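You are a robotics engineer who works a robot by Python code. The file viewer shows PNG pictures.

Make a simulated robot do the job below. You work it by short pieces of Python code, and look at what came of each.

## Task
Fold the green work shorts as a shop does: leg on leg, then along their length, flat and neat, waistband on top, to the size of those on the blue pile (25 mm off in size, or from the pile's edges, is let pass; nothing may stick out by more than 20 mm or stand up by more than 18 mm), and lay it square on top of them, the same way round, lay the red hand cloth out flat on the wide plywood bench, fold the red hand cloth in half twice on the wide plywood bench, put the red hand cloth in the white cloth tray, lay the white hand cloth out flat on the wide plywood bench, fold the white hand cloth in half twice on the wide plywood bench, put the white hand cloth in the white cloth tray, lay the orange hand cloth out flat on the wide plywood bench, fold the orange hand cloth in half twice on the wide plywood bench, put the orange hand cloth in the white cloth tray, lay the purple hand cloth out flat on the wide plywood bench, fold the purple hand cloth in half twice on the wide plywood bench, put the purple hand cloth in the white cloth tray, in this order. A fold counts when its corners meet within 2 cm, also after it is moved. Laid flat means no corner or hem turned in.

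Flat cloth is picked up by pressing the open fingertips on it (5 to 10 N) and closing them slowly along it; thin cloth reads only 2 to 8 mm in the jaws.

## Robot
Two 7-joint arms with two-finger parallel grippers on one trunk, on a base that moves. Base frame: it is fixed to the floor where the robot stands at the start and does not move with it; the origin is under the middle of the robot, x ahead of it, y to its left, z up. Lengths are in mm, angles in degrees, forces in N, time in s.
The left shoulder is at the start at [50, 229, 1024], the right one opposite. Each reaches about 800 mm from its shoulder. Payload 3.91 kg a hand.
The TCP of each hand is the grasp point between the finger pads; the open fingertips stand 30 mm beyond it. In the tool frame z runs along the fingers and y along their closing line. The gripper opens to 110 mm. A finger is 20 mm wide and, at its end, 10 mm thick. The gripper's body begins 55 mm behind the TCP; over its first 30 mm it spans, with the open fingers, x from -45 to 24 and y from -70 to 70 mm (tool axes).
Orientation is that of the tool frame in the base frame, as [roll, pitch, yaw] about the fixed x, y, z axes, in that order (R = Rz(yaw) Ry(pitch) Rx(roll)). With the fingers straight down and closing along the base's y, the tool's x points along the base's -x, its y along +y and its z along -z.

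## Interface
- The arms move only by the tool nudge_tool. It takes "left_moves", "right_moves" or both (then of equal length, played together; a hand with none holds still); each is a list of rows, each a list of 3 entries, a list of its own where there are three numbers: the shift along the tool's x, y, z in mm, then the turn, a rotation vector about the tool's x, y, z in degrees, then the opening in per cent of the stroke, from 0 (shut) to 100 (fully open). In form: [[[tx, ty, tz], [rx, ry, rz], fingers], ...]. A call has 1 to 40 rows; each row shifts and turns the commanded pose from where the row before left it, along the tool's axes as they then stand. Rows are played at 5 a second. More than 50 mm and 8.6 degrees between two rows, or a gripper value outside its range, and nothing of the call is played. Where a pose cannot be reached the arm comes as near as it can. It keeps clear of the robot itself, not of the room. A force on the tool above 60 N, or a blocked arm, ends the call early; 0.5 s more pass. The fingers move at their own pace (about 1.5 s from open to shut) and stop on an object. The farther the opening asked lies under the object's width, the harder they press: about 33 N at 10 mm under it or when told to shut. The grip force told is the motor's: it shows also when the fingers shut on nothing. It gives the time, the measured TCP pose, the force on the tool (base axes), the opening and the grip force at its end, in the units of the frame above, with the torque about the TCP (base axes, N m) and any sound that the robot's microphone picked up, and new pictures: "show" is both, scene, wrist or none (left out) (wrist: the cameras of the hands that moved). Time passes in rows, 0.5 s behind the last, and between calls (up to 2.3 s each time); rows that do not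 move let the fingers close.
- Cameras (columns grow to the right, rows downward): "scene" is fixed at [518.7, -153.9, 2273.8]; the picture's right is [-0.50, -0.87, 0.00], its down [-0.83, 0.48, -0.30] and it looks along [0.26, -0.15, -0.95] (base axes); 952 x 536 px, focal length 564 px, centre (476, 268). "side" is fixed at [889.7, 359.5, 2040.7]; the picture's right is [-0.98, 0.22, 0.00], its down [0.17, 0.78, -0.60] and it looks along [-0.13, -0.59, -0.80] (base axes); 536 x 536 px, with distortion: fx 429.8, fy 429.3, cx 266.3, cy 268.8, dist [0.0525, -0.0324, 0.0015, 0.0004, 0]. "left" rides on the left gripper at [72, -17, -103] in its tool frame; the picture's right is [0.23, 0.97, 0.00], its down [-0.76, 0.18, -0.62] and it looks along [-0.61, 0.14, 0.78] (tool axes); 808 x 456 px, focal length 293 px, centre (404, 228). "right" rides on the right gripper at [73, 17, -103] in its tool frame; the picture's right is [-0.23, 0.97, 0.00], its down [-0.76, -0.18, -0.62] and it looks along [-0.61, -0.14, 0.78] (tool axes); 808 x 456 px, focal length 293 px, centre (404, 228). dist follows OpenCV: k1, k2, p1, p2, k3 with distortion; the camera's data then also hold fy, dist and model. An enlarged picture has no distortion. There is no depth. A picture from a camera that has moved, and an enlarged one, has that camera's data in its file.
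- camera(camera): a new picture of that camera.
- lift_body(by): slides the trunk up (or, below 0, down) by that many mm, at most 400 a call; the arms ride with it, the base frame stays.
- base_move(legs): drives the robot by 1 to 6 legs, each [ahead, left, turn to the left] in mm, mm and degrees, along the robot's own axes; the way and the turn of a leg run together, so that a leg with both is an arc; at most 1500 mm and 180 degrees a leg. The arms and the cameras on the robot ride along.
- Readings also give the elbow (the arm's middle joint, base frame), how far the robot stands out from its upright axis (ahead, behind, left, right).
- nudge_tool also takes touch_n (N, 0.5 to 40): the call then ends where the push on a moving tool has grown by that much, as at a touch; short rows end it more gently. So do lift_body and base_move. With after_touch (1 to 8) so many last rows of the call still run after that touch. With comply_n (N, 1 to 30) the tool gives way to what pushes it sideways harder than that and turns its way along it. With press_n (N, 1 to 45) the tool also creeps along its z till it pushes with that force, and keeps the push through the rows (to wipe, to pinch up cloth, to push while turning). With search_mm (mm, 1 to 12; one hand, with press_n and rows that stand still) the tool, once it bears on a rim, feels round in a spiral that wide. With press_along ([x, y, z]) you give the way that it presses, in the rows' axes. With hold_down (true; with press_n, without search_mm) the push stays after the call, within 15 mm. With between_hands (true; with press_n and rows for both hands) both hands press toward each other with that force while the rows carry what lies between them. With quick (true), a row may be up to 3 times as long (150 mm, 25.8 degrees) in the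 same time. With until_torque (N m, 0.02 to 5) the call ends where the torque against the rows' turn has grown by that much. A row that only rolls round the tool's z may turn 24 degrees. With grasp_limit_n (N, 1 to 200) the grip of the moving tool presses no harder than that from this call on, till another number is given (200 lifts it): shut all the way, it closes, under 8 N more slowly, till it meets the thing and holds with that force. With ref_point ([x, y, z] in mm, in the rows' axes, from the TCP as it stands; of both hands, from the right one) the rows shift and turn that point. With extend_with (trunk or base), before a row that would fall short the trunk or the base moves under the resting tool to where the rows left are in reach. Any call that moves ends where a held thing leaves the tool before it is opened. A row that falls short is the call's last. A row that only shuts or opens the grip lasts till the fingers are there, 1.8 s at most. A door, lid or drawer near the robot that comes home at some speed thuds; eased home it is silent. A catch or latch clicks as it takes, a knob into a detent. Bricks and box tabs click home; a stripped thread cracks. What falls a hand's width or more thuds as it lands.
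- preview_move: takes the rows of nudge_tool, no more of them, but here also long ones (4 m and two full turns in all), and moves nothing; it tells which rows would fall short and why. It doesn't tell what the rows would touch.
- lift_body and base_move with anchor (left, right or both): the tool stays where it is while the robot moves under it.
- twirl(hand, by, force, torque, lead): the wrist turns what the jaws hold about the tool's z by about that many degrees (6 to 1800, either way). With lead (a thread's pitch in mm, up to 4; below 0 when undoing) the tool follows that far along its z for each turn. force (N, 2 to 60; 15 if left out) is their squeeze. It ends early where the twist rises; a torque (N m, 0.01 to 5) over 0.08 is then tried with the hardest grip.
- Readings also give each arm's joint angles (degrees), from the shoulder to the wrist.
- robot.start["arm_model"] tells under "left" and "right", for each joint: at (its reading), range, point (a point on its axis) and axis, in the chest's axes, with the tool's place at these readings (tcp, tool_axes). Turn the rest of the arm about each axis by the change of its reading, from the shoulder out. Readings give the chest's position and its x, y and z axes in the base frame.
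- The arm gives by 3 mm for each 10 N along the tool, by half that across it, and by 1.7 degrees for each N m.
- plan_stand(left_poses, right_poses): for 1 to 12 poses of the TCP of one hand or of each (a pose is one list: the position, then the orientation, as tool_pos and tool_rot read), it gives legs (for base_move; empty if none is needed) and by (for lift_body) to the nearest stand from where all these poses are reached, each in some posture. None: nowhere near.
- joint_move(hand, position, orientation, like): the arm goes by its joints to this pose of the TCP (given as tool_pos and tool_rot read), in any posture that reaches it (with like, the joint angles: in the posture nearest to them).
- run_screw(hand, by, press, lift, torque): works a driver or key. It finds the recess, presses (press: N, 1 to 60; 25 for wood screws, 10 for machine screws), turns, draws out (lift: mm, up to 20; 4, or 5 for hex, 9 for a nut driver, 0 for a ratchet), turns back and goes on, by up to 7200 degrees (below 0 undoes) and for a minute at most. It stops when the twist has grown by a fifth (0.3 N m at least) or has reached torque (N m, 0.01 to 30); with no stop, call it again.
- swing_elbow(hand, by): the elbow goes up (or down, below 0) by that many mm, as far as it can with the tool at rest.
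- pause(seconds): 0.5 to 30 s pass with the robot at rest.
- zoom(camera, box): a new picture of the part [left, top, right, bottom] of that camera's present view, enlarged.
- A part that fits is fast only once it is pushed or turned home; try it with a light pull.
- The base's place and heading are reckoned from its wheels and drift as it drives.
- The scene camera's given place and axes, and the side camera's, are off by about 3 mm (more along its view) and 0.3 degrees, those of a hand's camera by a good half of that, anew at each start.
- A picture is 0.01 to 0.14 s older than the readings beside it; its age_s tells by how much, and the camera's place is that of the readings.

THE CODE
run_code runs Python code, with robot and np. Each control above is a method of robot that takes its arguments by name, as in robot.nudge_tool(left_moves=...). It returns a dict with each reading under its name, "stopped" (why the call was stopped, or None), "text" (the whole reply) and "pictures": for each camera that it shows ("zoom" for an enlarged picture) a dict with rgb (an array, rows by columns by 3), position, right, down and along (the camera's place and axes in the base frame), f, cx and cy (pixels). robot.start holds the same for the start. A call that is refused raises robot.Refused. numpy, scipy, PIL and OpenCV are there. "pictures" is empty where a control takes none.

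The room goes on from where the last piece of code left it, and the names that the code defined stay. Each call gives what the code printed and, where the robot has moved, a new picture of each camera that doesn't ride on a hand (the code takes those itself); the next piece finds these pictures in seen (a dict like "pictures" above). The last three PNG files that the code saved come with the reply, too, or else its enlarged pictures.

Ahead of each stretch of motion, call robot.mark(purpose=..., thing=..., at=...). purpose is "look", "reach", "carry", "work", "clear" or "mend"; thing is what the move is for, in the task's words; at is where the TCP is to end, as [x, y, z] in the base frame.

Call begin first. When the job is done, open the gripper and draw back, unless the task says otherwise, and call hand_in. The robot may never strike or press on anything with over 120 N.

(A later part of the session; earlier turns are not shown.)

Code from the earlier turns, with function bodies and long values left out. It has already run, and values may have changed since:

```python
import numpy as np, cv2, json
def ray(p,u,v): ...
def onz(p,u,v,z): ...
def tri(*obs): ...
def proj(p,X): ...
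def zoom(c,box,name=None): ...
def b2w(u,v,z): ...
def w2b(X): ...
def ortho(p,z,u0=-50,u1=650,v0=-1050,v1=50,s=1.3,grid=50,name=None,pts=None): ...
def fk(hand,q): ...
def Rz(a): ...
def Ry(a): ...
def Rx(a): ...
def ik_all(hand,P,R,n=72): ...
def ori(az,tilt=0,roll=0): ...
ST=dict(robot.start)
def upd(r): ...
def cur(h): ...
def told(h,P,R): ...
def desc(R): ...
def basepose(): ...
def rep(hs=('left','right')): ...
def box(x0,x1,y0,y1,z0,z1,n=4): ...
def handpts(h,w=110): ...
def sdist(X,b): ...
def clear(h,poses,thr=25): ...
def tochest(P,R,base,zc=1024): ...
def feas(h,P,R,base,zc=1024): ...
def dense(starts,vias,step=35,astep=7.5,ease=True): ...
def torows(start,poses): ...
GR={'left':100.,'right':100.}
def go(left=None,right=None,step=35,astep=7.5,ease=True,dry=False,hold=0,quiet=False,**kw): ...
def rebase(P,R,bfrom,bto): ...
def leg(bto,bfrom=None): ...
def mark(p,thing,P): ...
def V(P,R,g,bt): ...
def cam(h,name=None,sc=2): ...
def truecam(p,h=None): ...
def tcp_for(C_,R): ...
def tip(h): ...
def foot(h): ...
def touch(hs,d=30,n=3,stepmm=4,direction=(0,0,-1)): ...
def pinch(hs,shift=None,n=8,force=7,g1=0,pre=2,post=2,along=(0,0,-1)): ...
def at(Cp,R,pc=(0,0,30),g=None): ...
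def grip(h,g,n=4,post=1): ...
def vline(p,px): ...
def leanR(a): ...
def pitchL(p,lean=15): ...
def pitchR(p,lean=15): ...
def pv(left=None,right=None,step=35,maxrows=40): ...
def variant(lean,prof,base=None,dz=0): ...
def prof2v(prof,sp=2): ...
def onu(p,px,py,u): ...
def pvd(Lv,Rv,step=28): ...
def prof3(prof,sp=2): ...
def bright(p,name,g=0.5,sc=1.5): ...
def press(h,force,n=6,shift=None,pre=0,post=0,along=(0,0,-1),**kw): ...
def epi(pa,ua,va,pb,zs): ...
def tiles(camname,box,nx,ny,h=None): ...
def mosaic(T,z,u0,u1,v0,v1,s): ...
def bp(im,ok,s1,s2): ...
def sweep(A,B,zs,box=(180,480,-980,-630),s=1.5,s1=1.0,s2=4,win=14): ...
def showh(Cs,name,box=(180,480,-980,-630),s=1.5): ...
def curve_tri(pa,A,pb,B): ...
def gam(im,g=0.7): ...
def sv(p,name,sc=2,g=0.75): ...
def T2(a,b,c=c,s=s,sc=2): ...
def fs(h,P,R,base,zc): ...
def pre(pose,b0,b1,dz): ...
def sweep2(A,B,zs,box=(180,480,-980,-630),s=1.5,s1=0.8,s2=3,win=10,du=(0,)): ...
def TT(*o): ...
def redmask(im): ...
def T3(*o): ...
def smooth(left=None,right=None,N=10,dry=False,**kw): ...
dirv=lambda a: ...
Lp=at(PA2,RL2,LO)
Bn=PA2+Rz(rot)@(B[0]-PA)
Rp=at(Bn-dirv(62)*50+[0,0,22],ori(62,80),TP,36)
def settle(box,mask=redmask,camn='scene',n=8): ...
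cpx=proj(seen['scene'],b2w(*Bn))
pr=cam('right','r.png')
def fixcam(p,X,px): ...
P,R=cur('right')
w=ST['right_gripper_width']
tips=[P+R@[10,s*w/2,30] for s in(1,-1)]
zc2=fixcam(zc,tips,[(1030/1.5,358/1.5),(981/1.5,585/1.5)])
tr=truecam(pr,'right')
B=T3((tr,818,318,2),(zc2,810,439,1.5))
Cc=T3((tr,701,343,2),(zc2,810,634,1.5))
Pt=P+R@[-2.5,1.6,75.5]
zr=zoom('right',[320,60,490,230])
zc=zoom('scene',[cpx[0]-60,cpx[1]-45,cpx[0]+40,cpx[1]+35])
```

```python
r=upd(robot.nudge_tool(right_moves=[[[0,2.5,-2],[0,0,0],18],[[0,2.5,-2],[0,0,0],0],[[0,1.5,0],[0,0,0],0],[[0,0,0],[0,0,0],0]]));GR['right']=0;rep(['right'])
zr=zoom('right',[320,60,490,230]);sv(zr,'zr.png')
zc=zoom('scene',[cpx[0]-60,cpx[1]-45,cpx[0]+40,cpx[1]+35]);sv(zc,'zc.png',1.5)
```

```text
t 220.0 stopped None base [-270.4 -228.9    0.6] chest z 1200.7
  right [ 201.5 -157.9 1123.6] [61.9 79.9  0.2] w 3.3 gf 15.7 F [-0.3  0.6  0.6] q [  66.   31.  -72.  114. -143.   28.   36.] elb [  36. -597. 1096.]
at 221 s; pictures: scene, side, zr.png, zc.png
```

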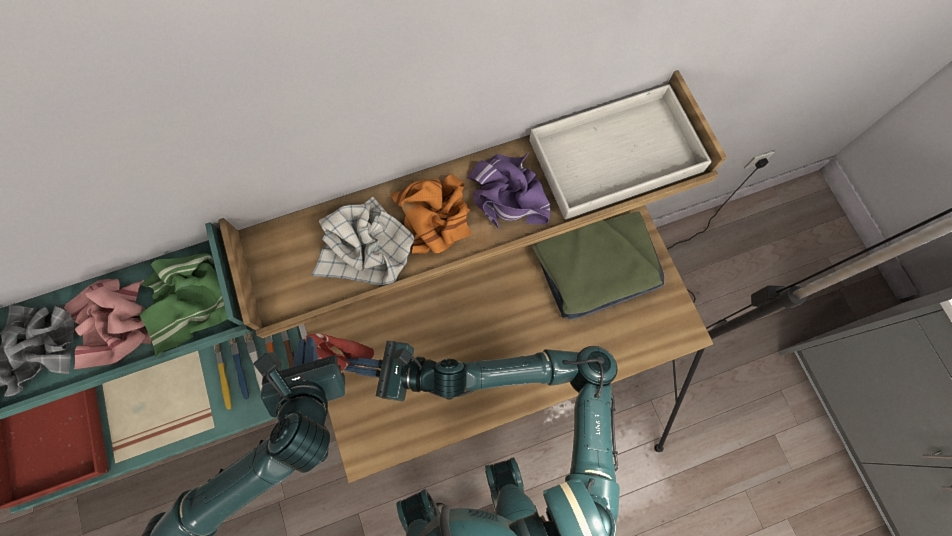

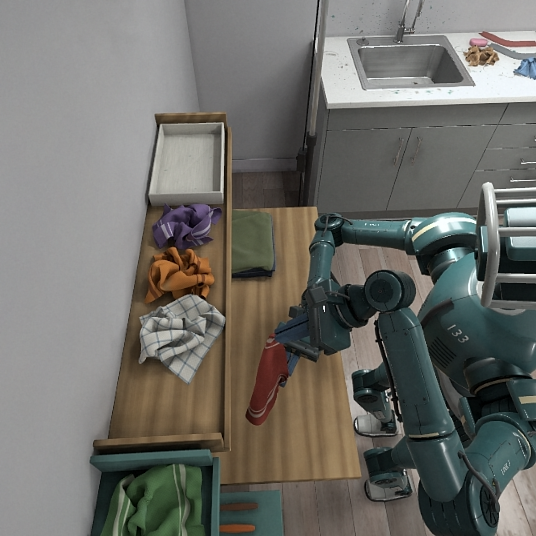

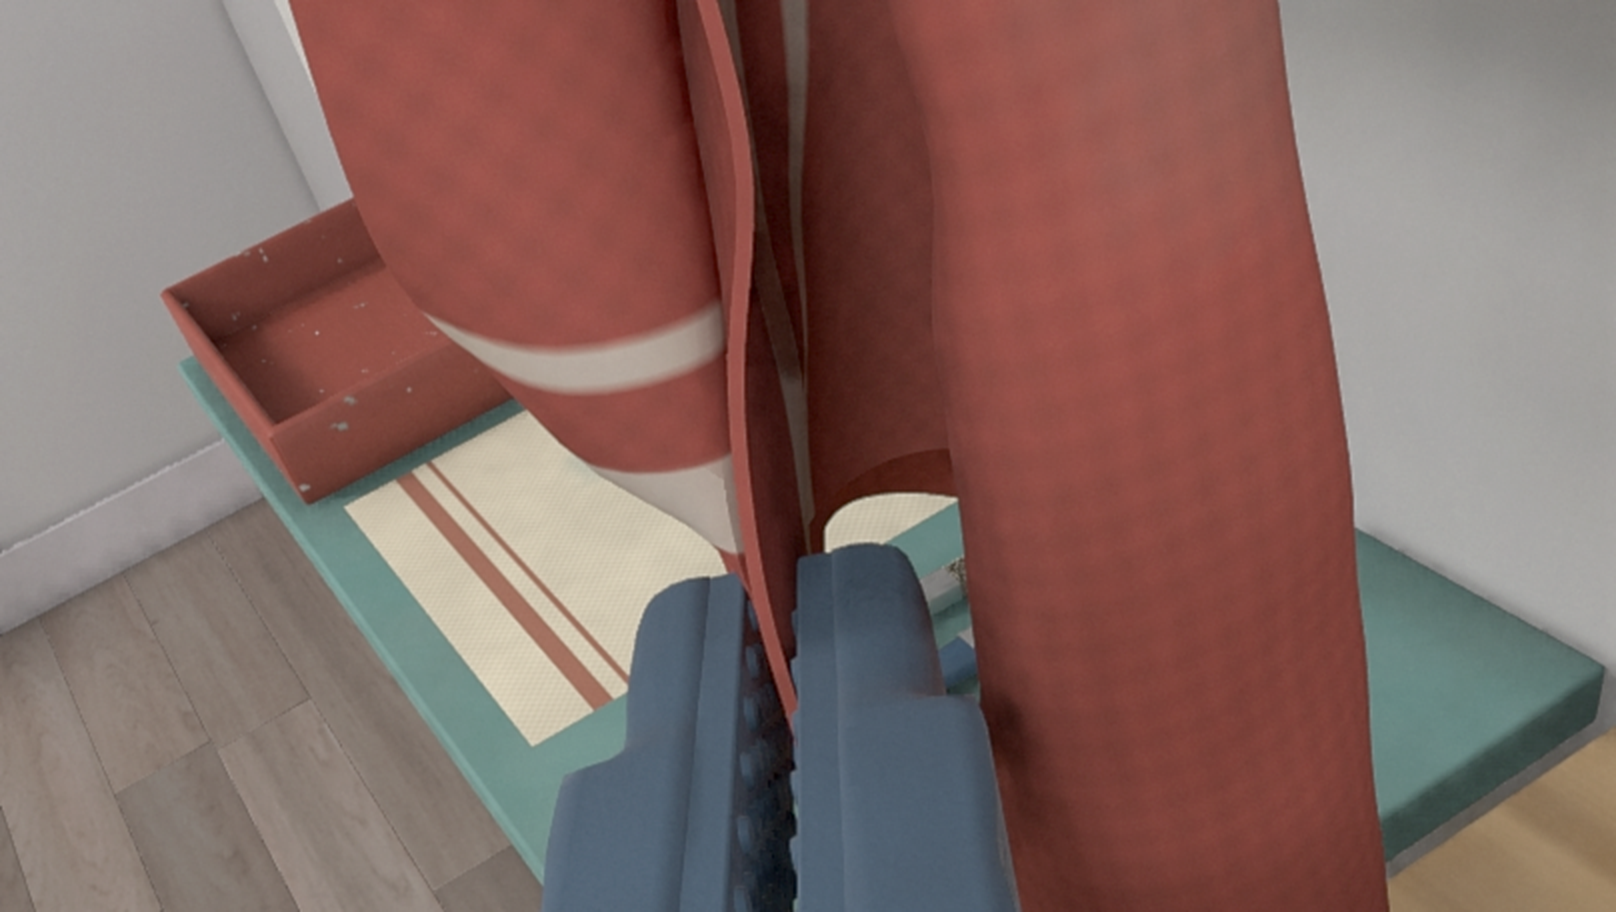

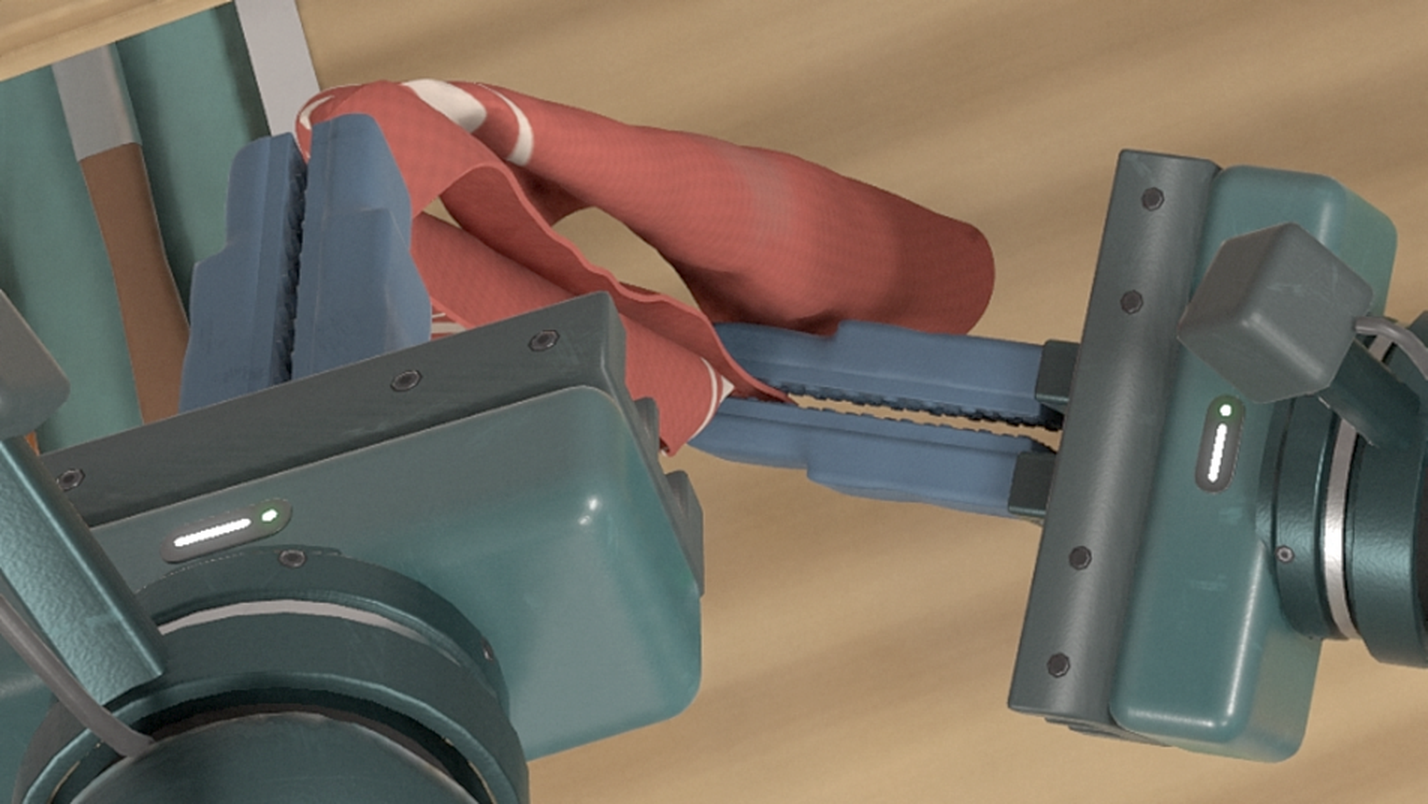

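```python
mark('mend','red hand cloth',Pt)
r=upd(robot.nudge_tool(right_moves=[[[0,-0.5,-0.5],[0,0,0],15],[[0,-1,-3],[0,0,0],15],[[0,-1,-6],[0,0,0],15],[[0,0,-6],[0,0,0],15]]));GR['right']=15;rep(['right'])
zc=settle([cpx[0]-60,cpx[1]-45,cpx[0]+40,cpx[1]+35],n=4);sv(zc,'zc.png',1.5)
zr=zoom('right',[320,60,490,230]);sv(zr,'zr.png')
```

```text
t 222.4 stopped None base [-270.4 -228.9    0.6] chest z 1200.7
  right [ 192.1 -170.2 1126.3] [61.8 79.9  0.2] w 16.1 gf 0.1 F [-0.1  0.8  0.4] q [  66.   33.  -71.  117. -143.   29.   37.] elb [  29. -609. 1096.]
[161.7 437.7] [159.4 433.1] [158.2 432. ] [158.3 431.3]
at 223 s; pictures: scene, side, zc.png, zr.png
```

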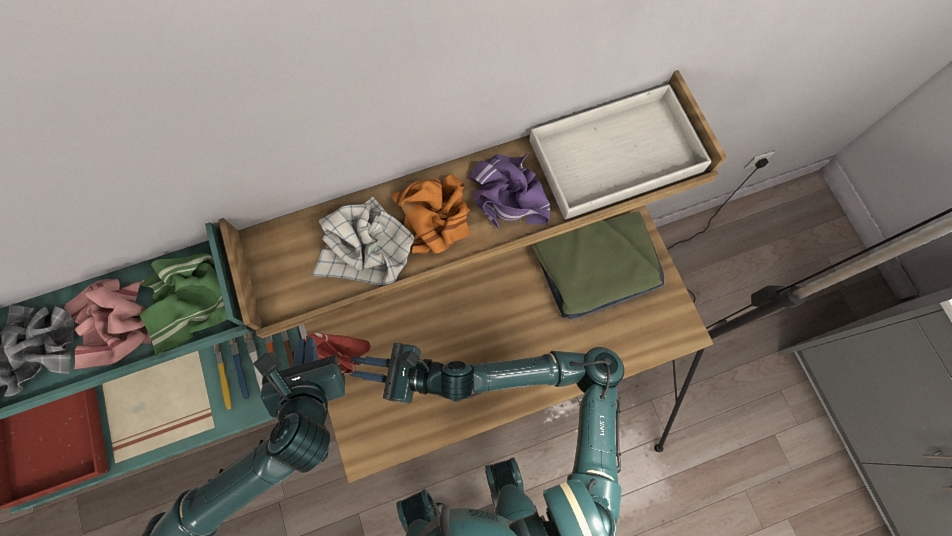

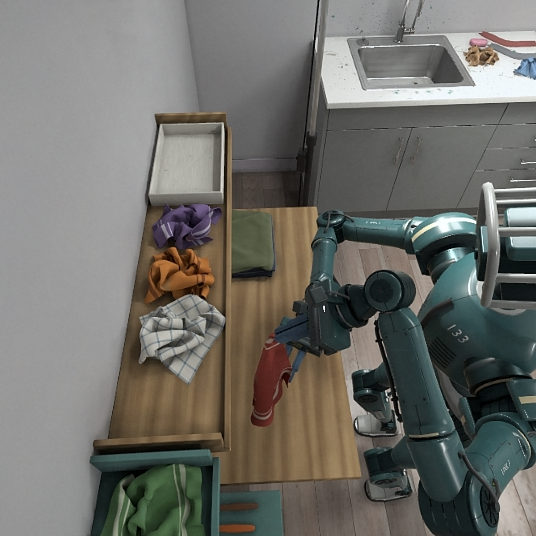

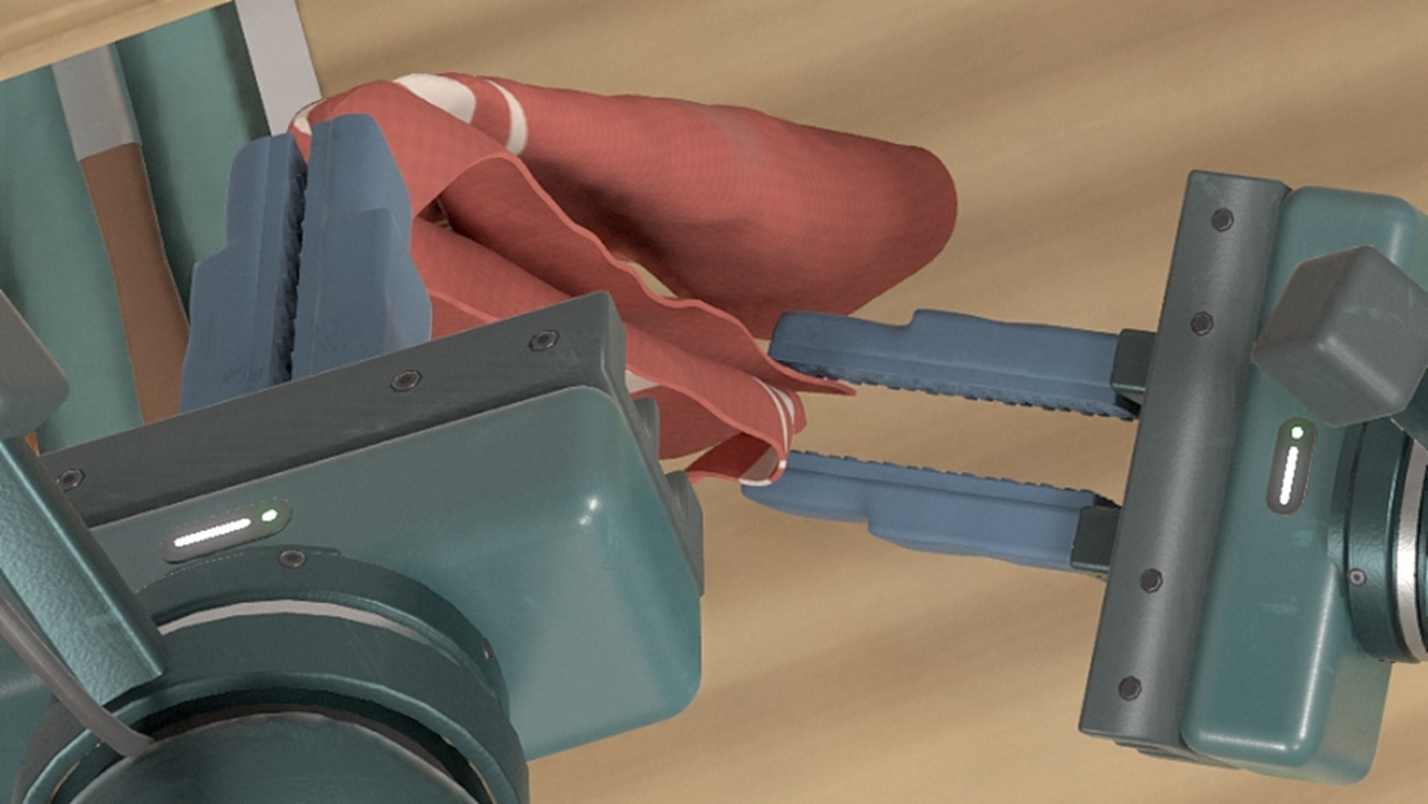

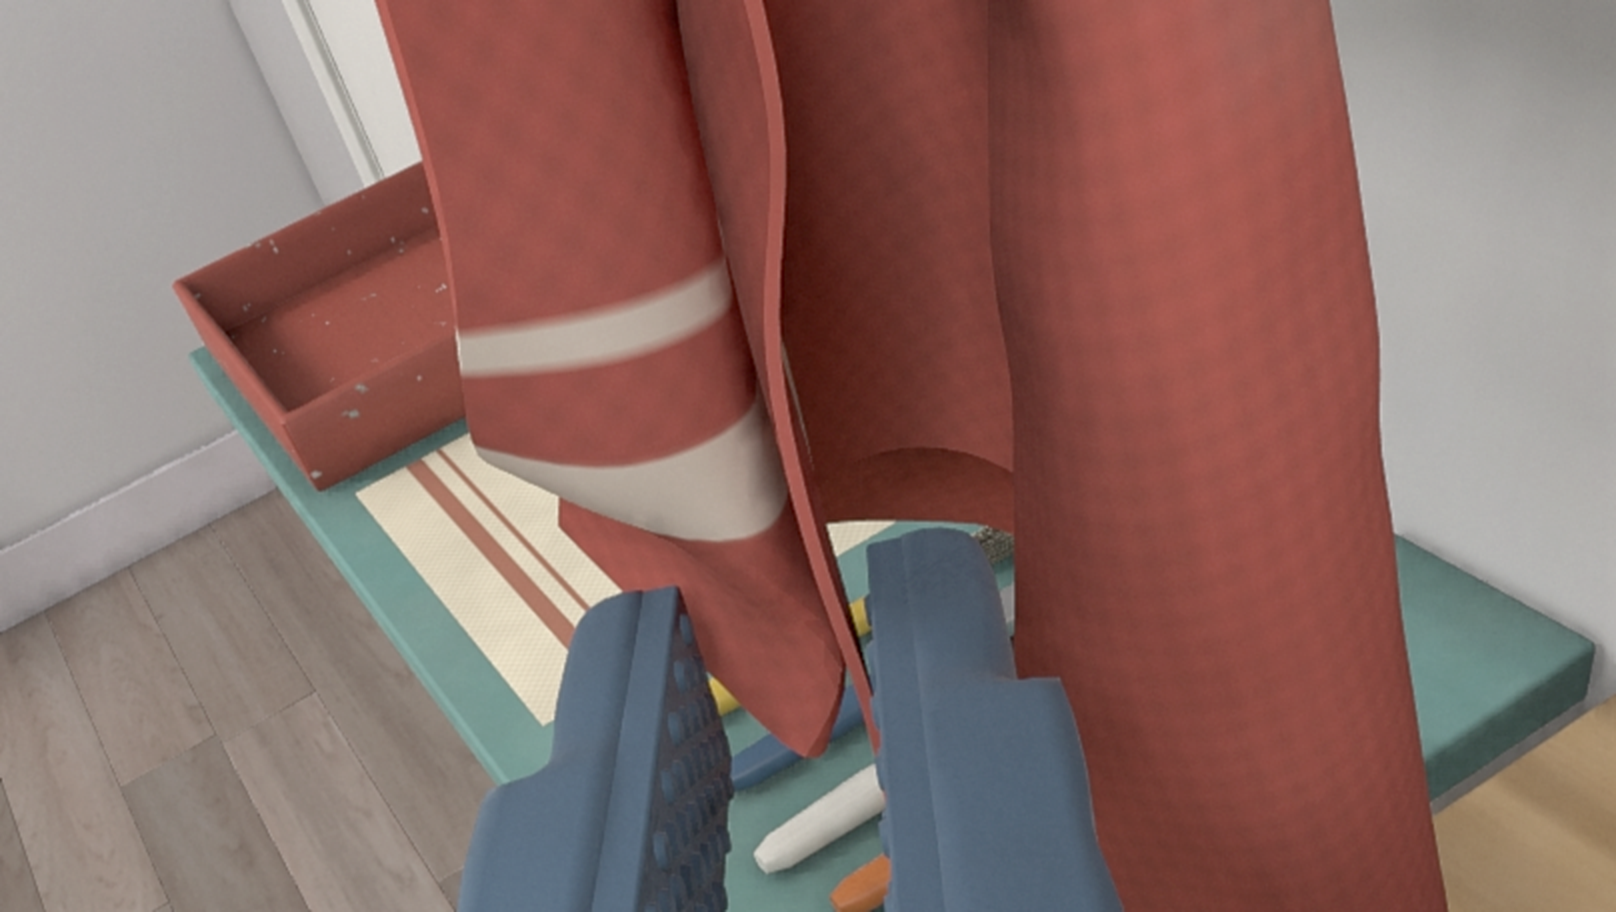

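```python
r=upd(robot.nudge_tool(right_moves=[[[0,-1.5,-5],[0,0,0],15],[[0,-2,-7],[0,0,0],15],[[0,-2,-7],[0,0,0],15],[[0,-1.5,-6],[0,0,0],15],[[0,0,-3],[0,0,0],15]]));rep(['right'])
zc=settle([cpx[0]-60,cpx[1]-45,cpx[0]+40,cpx[1]+35],n=6);sv(zc,'zc.png',1.5)
zr=zoom('right',[320,60,490,230]);sv(zr,'zr.png')
```

```text
t 224.6 stopped None base [-270.3 -228.8    0.6] chest z 1200.2
  right [ 172.8 -191.5 1130.7] [61.8 79.9  0.2] w 16.1 gf 0.0 F [-0.6  0.5  0.7] q [  66.   38.  -71.  123. -143.   30.   39.] elb [  17. -632. 1100.]
[170.9 428.1] [174.6 454.8] [161.5 437.7] [168.8 432.2] [167.  446.2] [162.5 437.7]
at 228 s; pictures: scene, side, zc.png, zr.png
```

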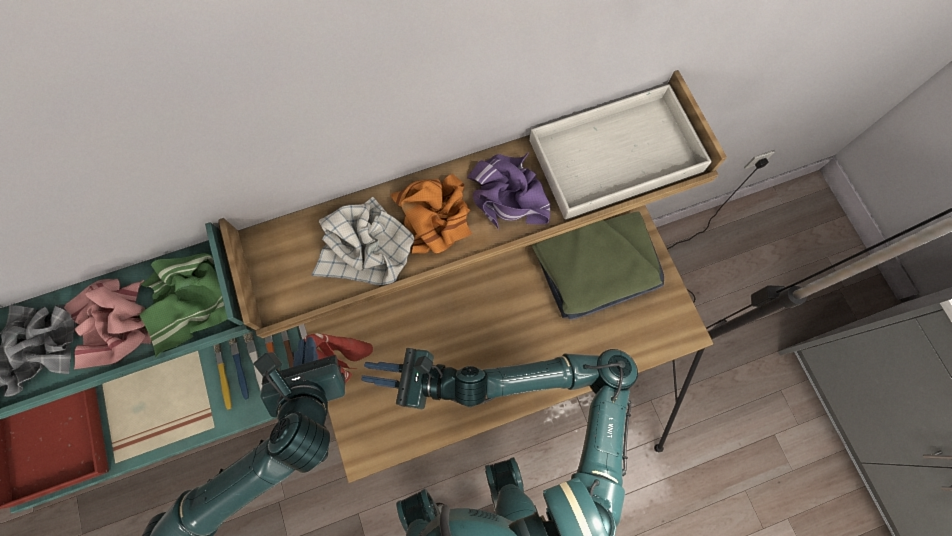

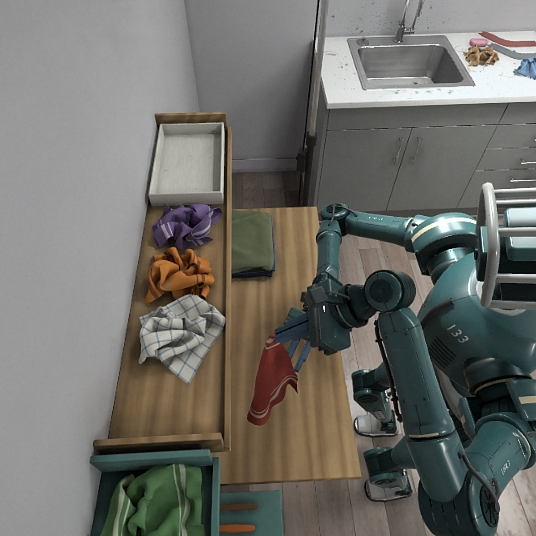

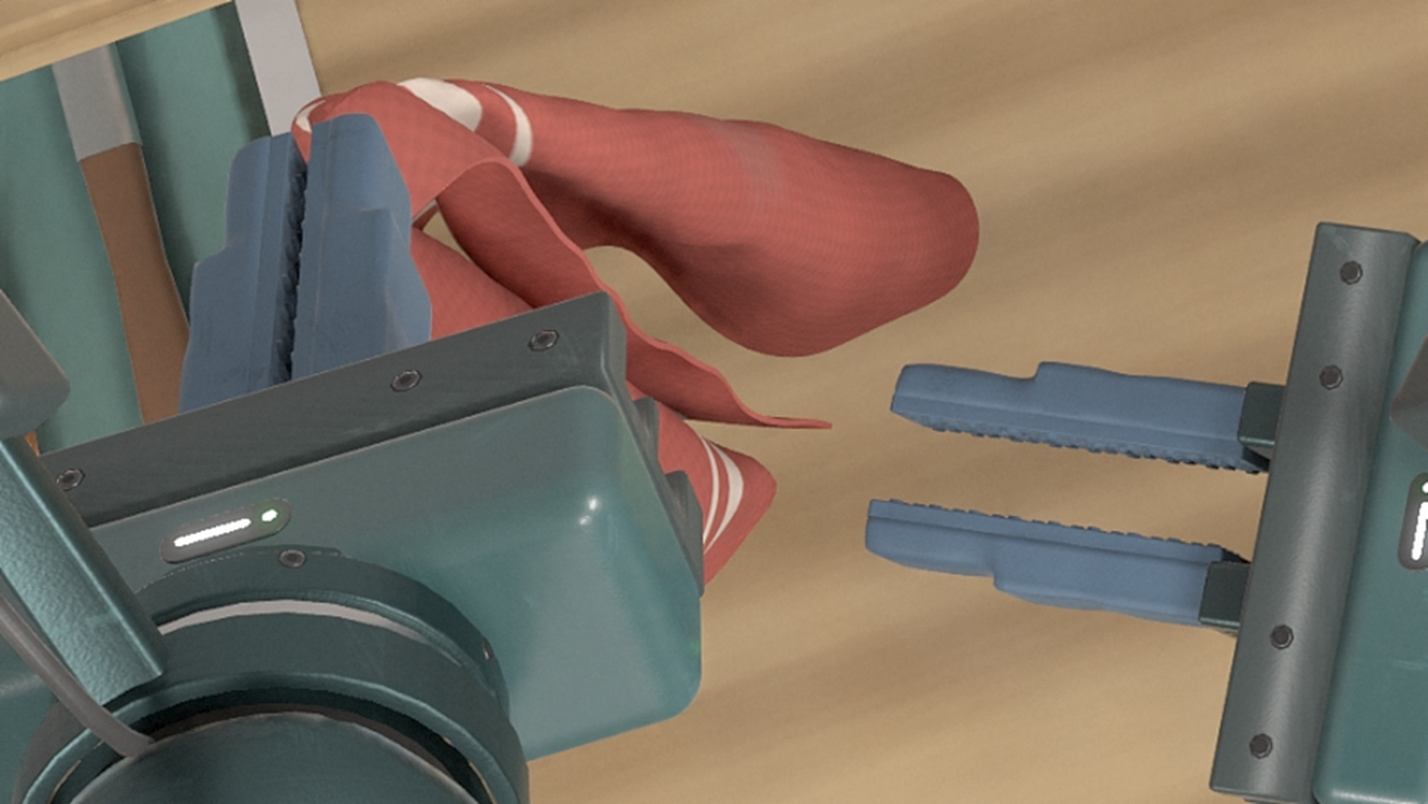

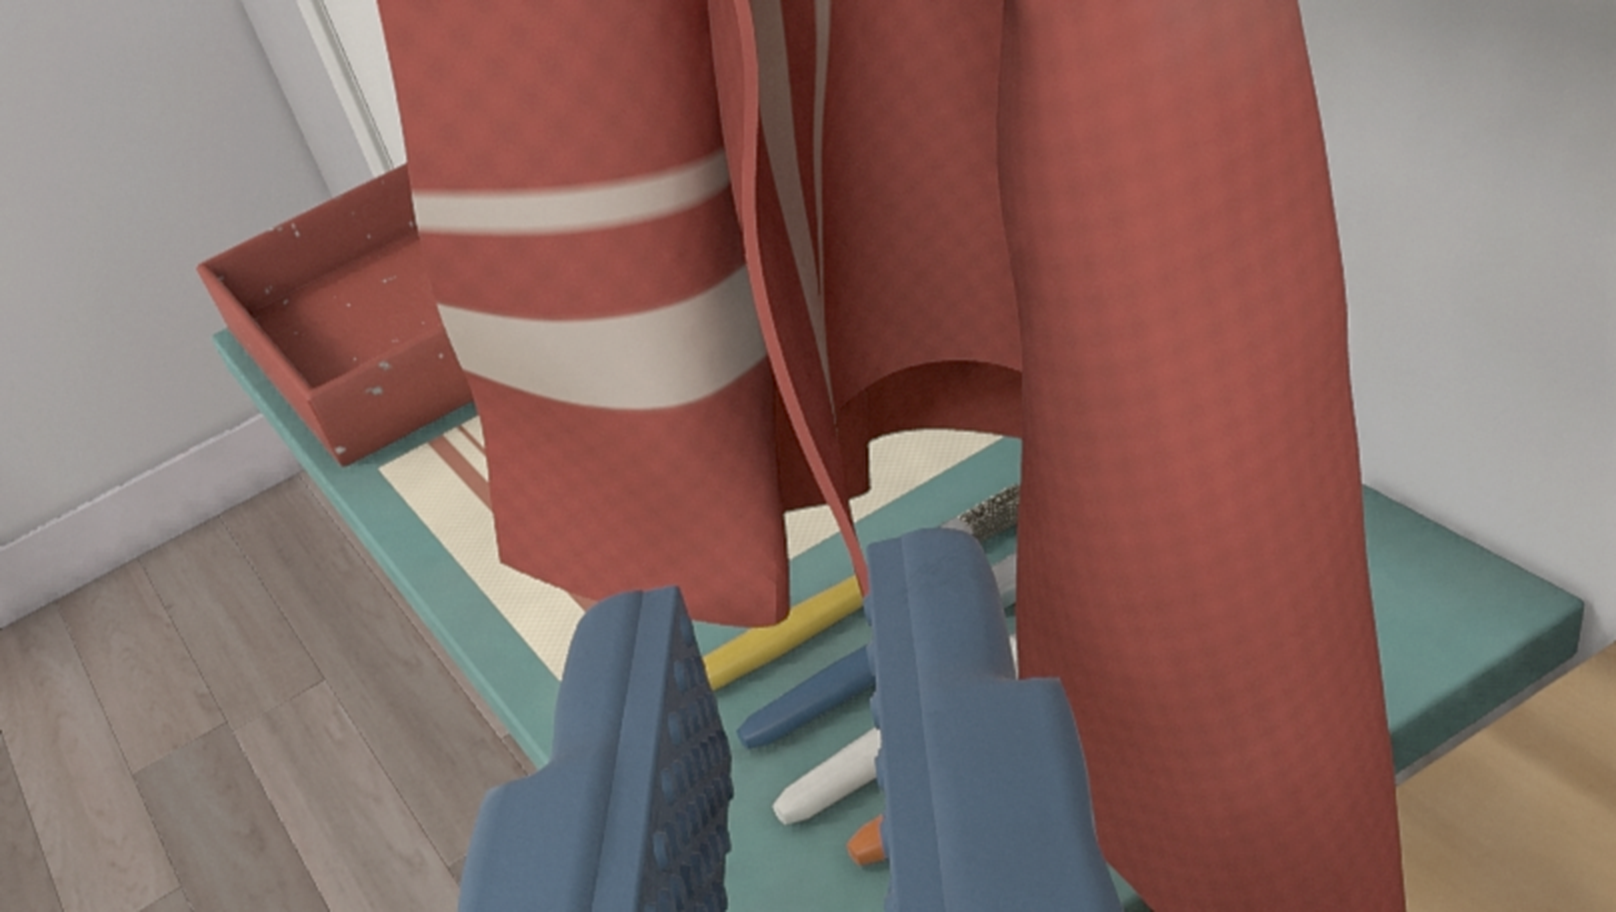

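```python
zc=settle([cpx[0]-60,cpx[1]-45,cpx[0]+40,cpx[1]+35],n=10);sv(zc,'zc.png',1.5)
zr=zoom('right',[320,60,490,230]);sv(zr,'zr.png')
```

```text
[169.3 437.3] [169.2 437.1]
at 228 s; pictures: zc.png, zr.png
```

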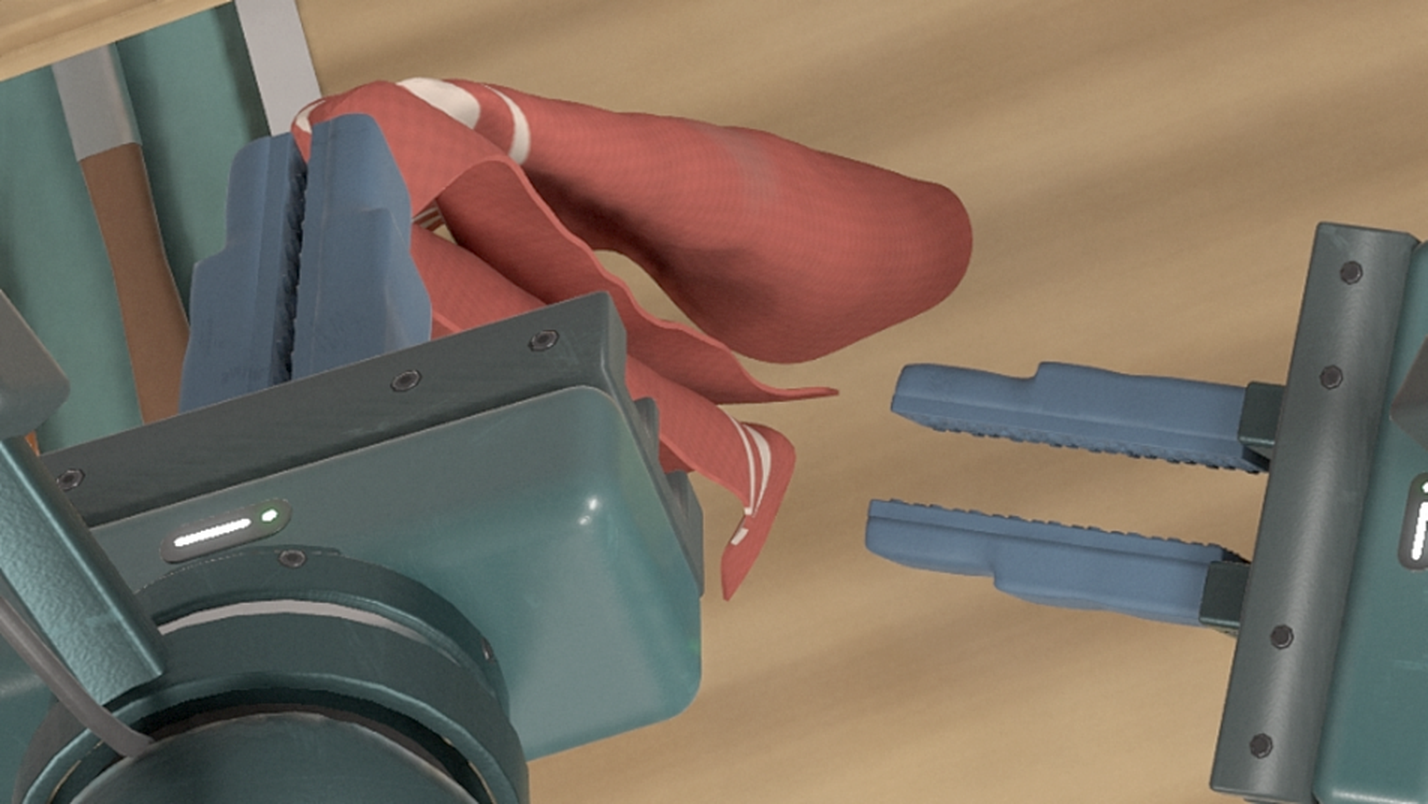

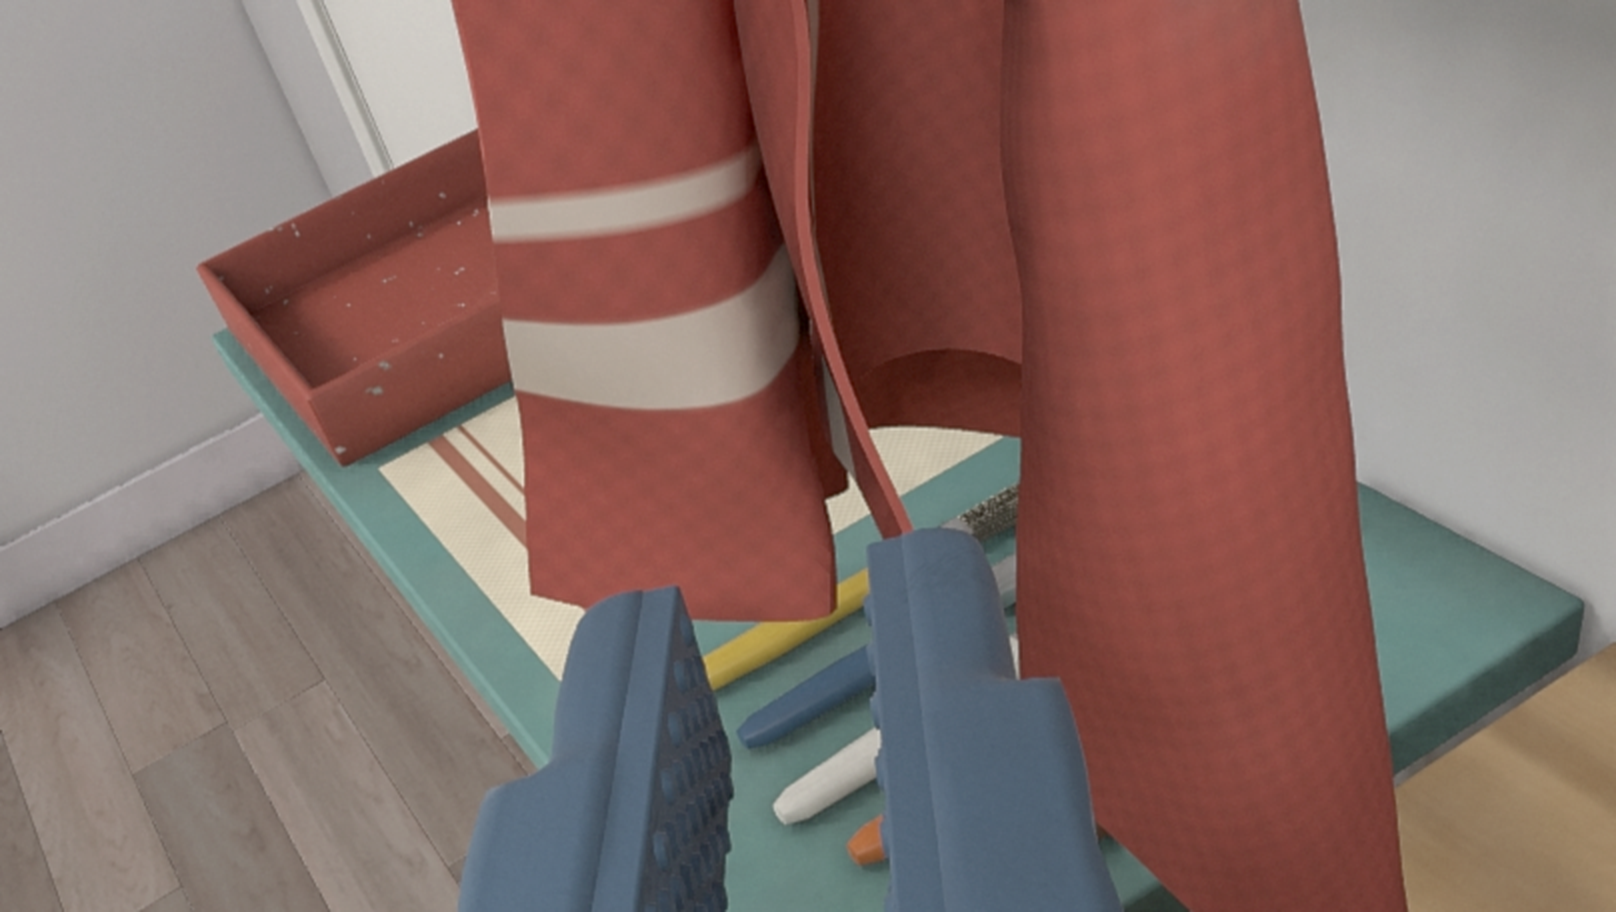

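```python
P,R=cur('right');mark('reach','red hand cloth',P+R@[0,13,30])
r=upd(robot.nudge_tool(right_moves=[[[0,7,2],[0,0,0],15],[[0,6,6],[0,0,0],15],[[0,0.5,9],[0,0,0],15],[[0,0.5,8],[0,0,0],15],[[0,0,5],[0,0,0],15]]));rep(['right'])
zc=zoom('scene',[cpx[0]-60,cpx[1]-45,cpx[0]+40,cpx[1]+35]);sv(zc,'zc.png',1.5)
zr=zoom('right',[320,60,490,230]);sv(zr,'zr.png')
```

```text
t 229.7 stopped None base [-270.4 -228.8    0.6] chest z 1200.2
  right [ 199.9 -171.8 1125.3] [61.9 79.8  0.2] w 16.1 gf 0.1 F [0.  0.5 0.7] q [  67.   33.  -72.  116. -142.   28.   36.] elb [  32. -610. 1100.]
at 231 s; pictures: scene, side, zc.png, zr.png
```

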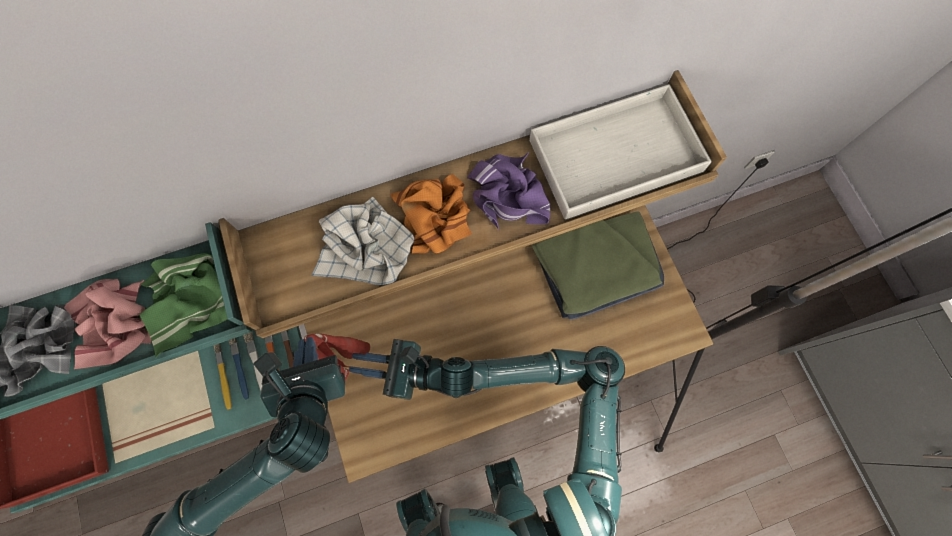

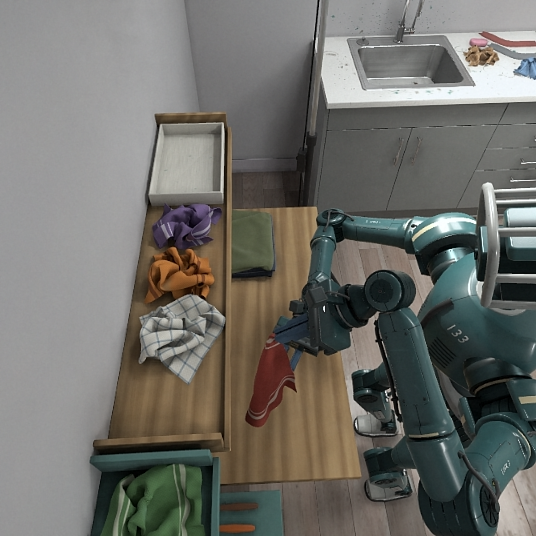

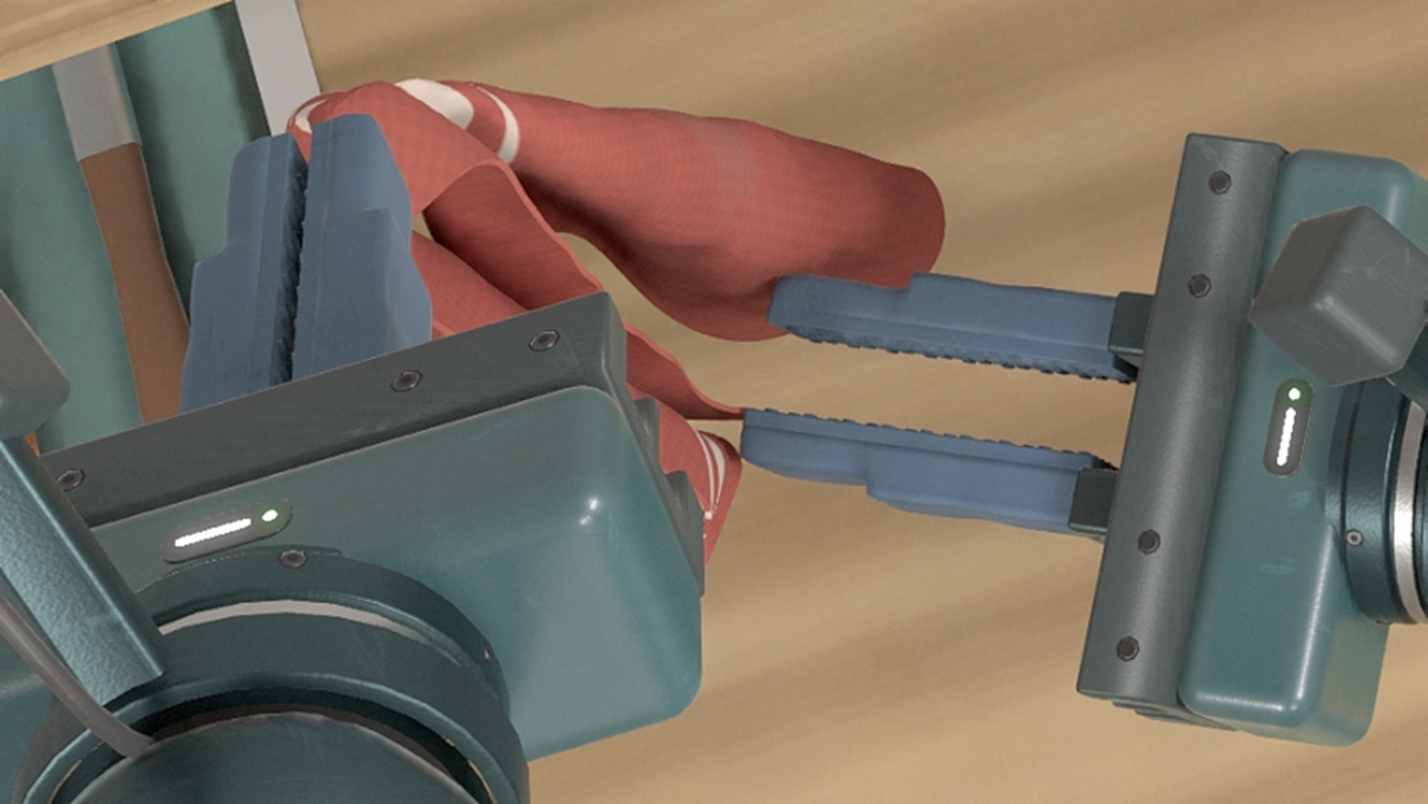

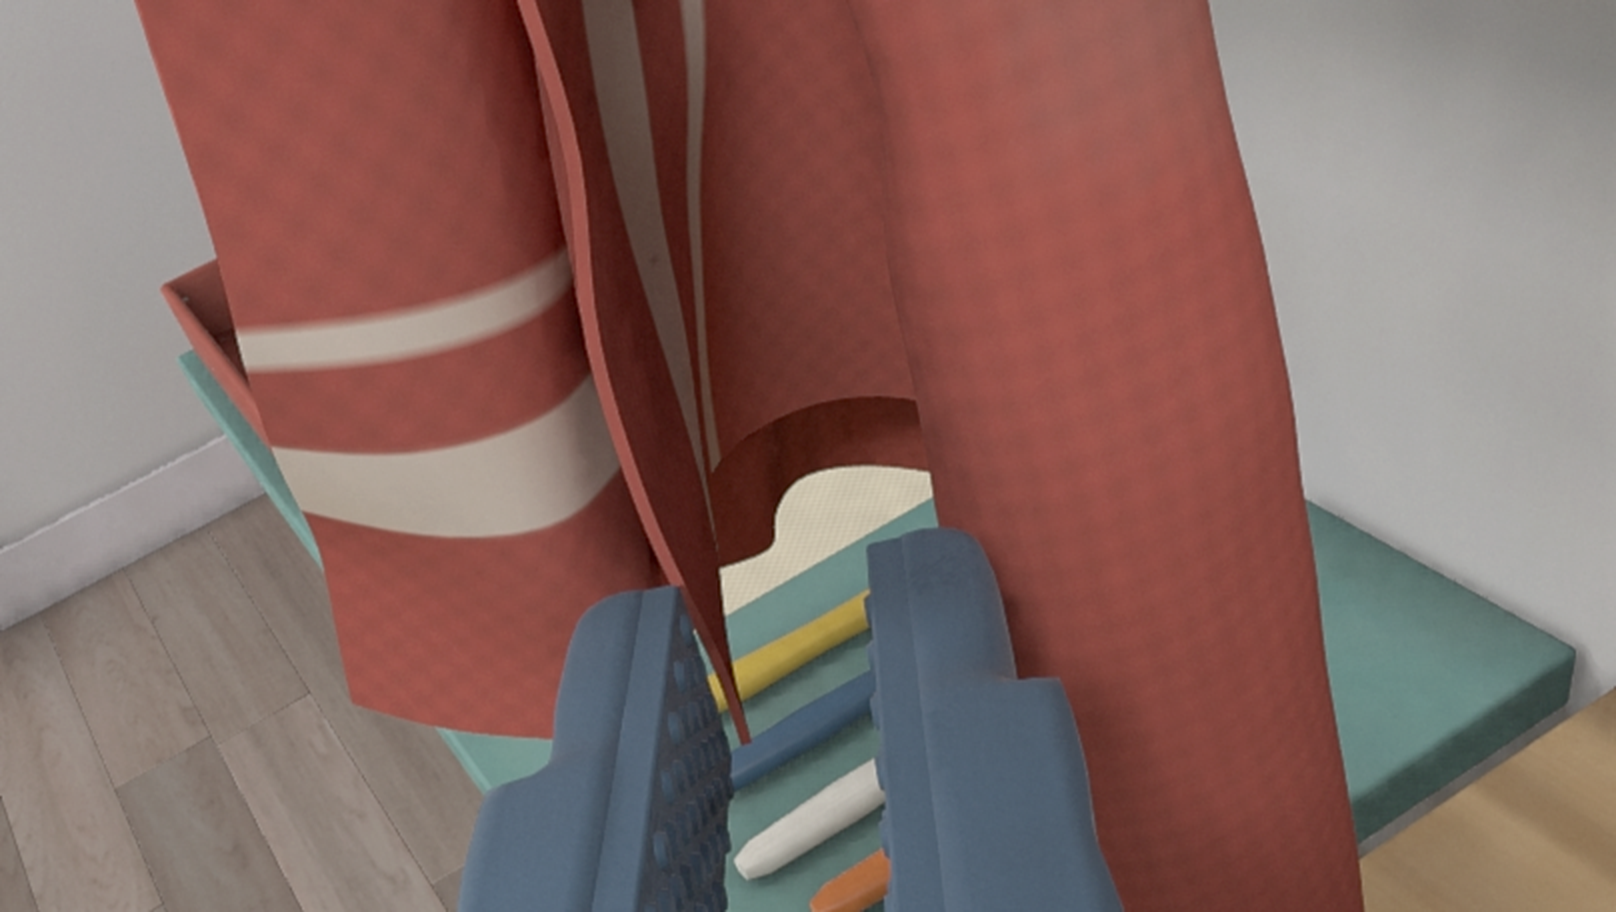

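```python
r=upd(robot.nudge_tool(right_moves=[[[-2,1,15],[0,0,0],15],[[0,-2,6],[0,0,0],0],[[0,-2,0],[0,0,0],0],[[0,0,-6],[0,0,0],0]]));GR['right']=0;rep(['right'])
zc=zoom('scene',[cpx[0]-60,cpx[1]-45,cpx[0]+40,cpx[1]+35]);sv(zc,'zc.png',1.5)
zr=zoom('right',[320,60,490,230]);sv(zr,'zr.png')
```

```text
t 232.0 stopped None base [-270.4 -228.9    0.6] chest z 1200.7
  right [ 203.4 -157.2 1120.8] [61.9 79.9 -0. ] w 0.0 gf 24.6 F [-0.3  0.5  0.2] q [  67.   31.  -73.  114. -144.   28.   37.] elb [  37. -597. 1097.]
at 233 s; pictures: scene, side, zc.png, zr.png
```

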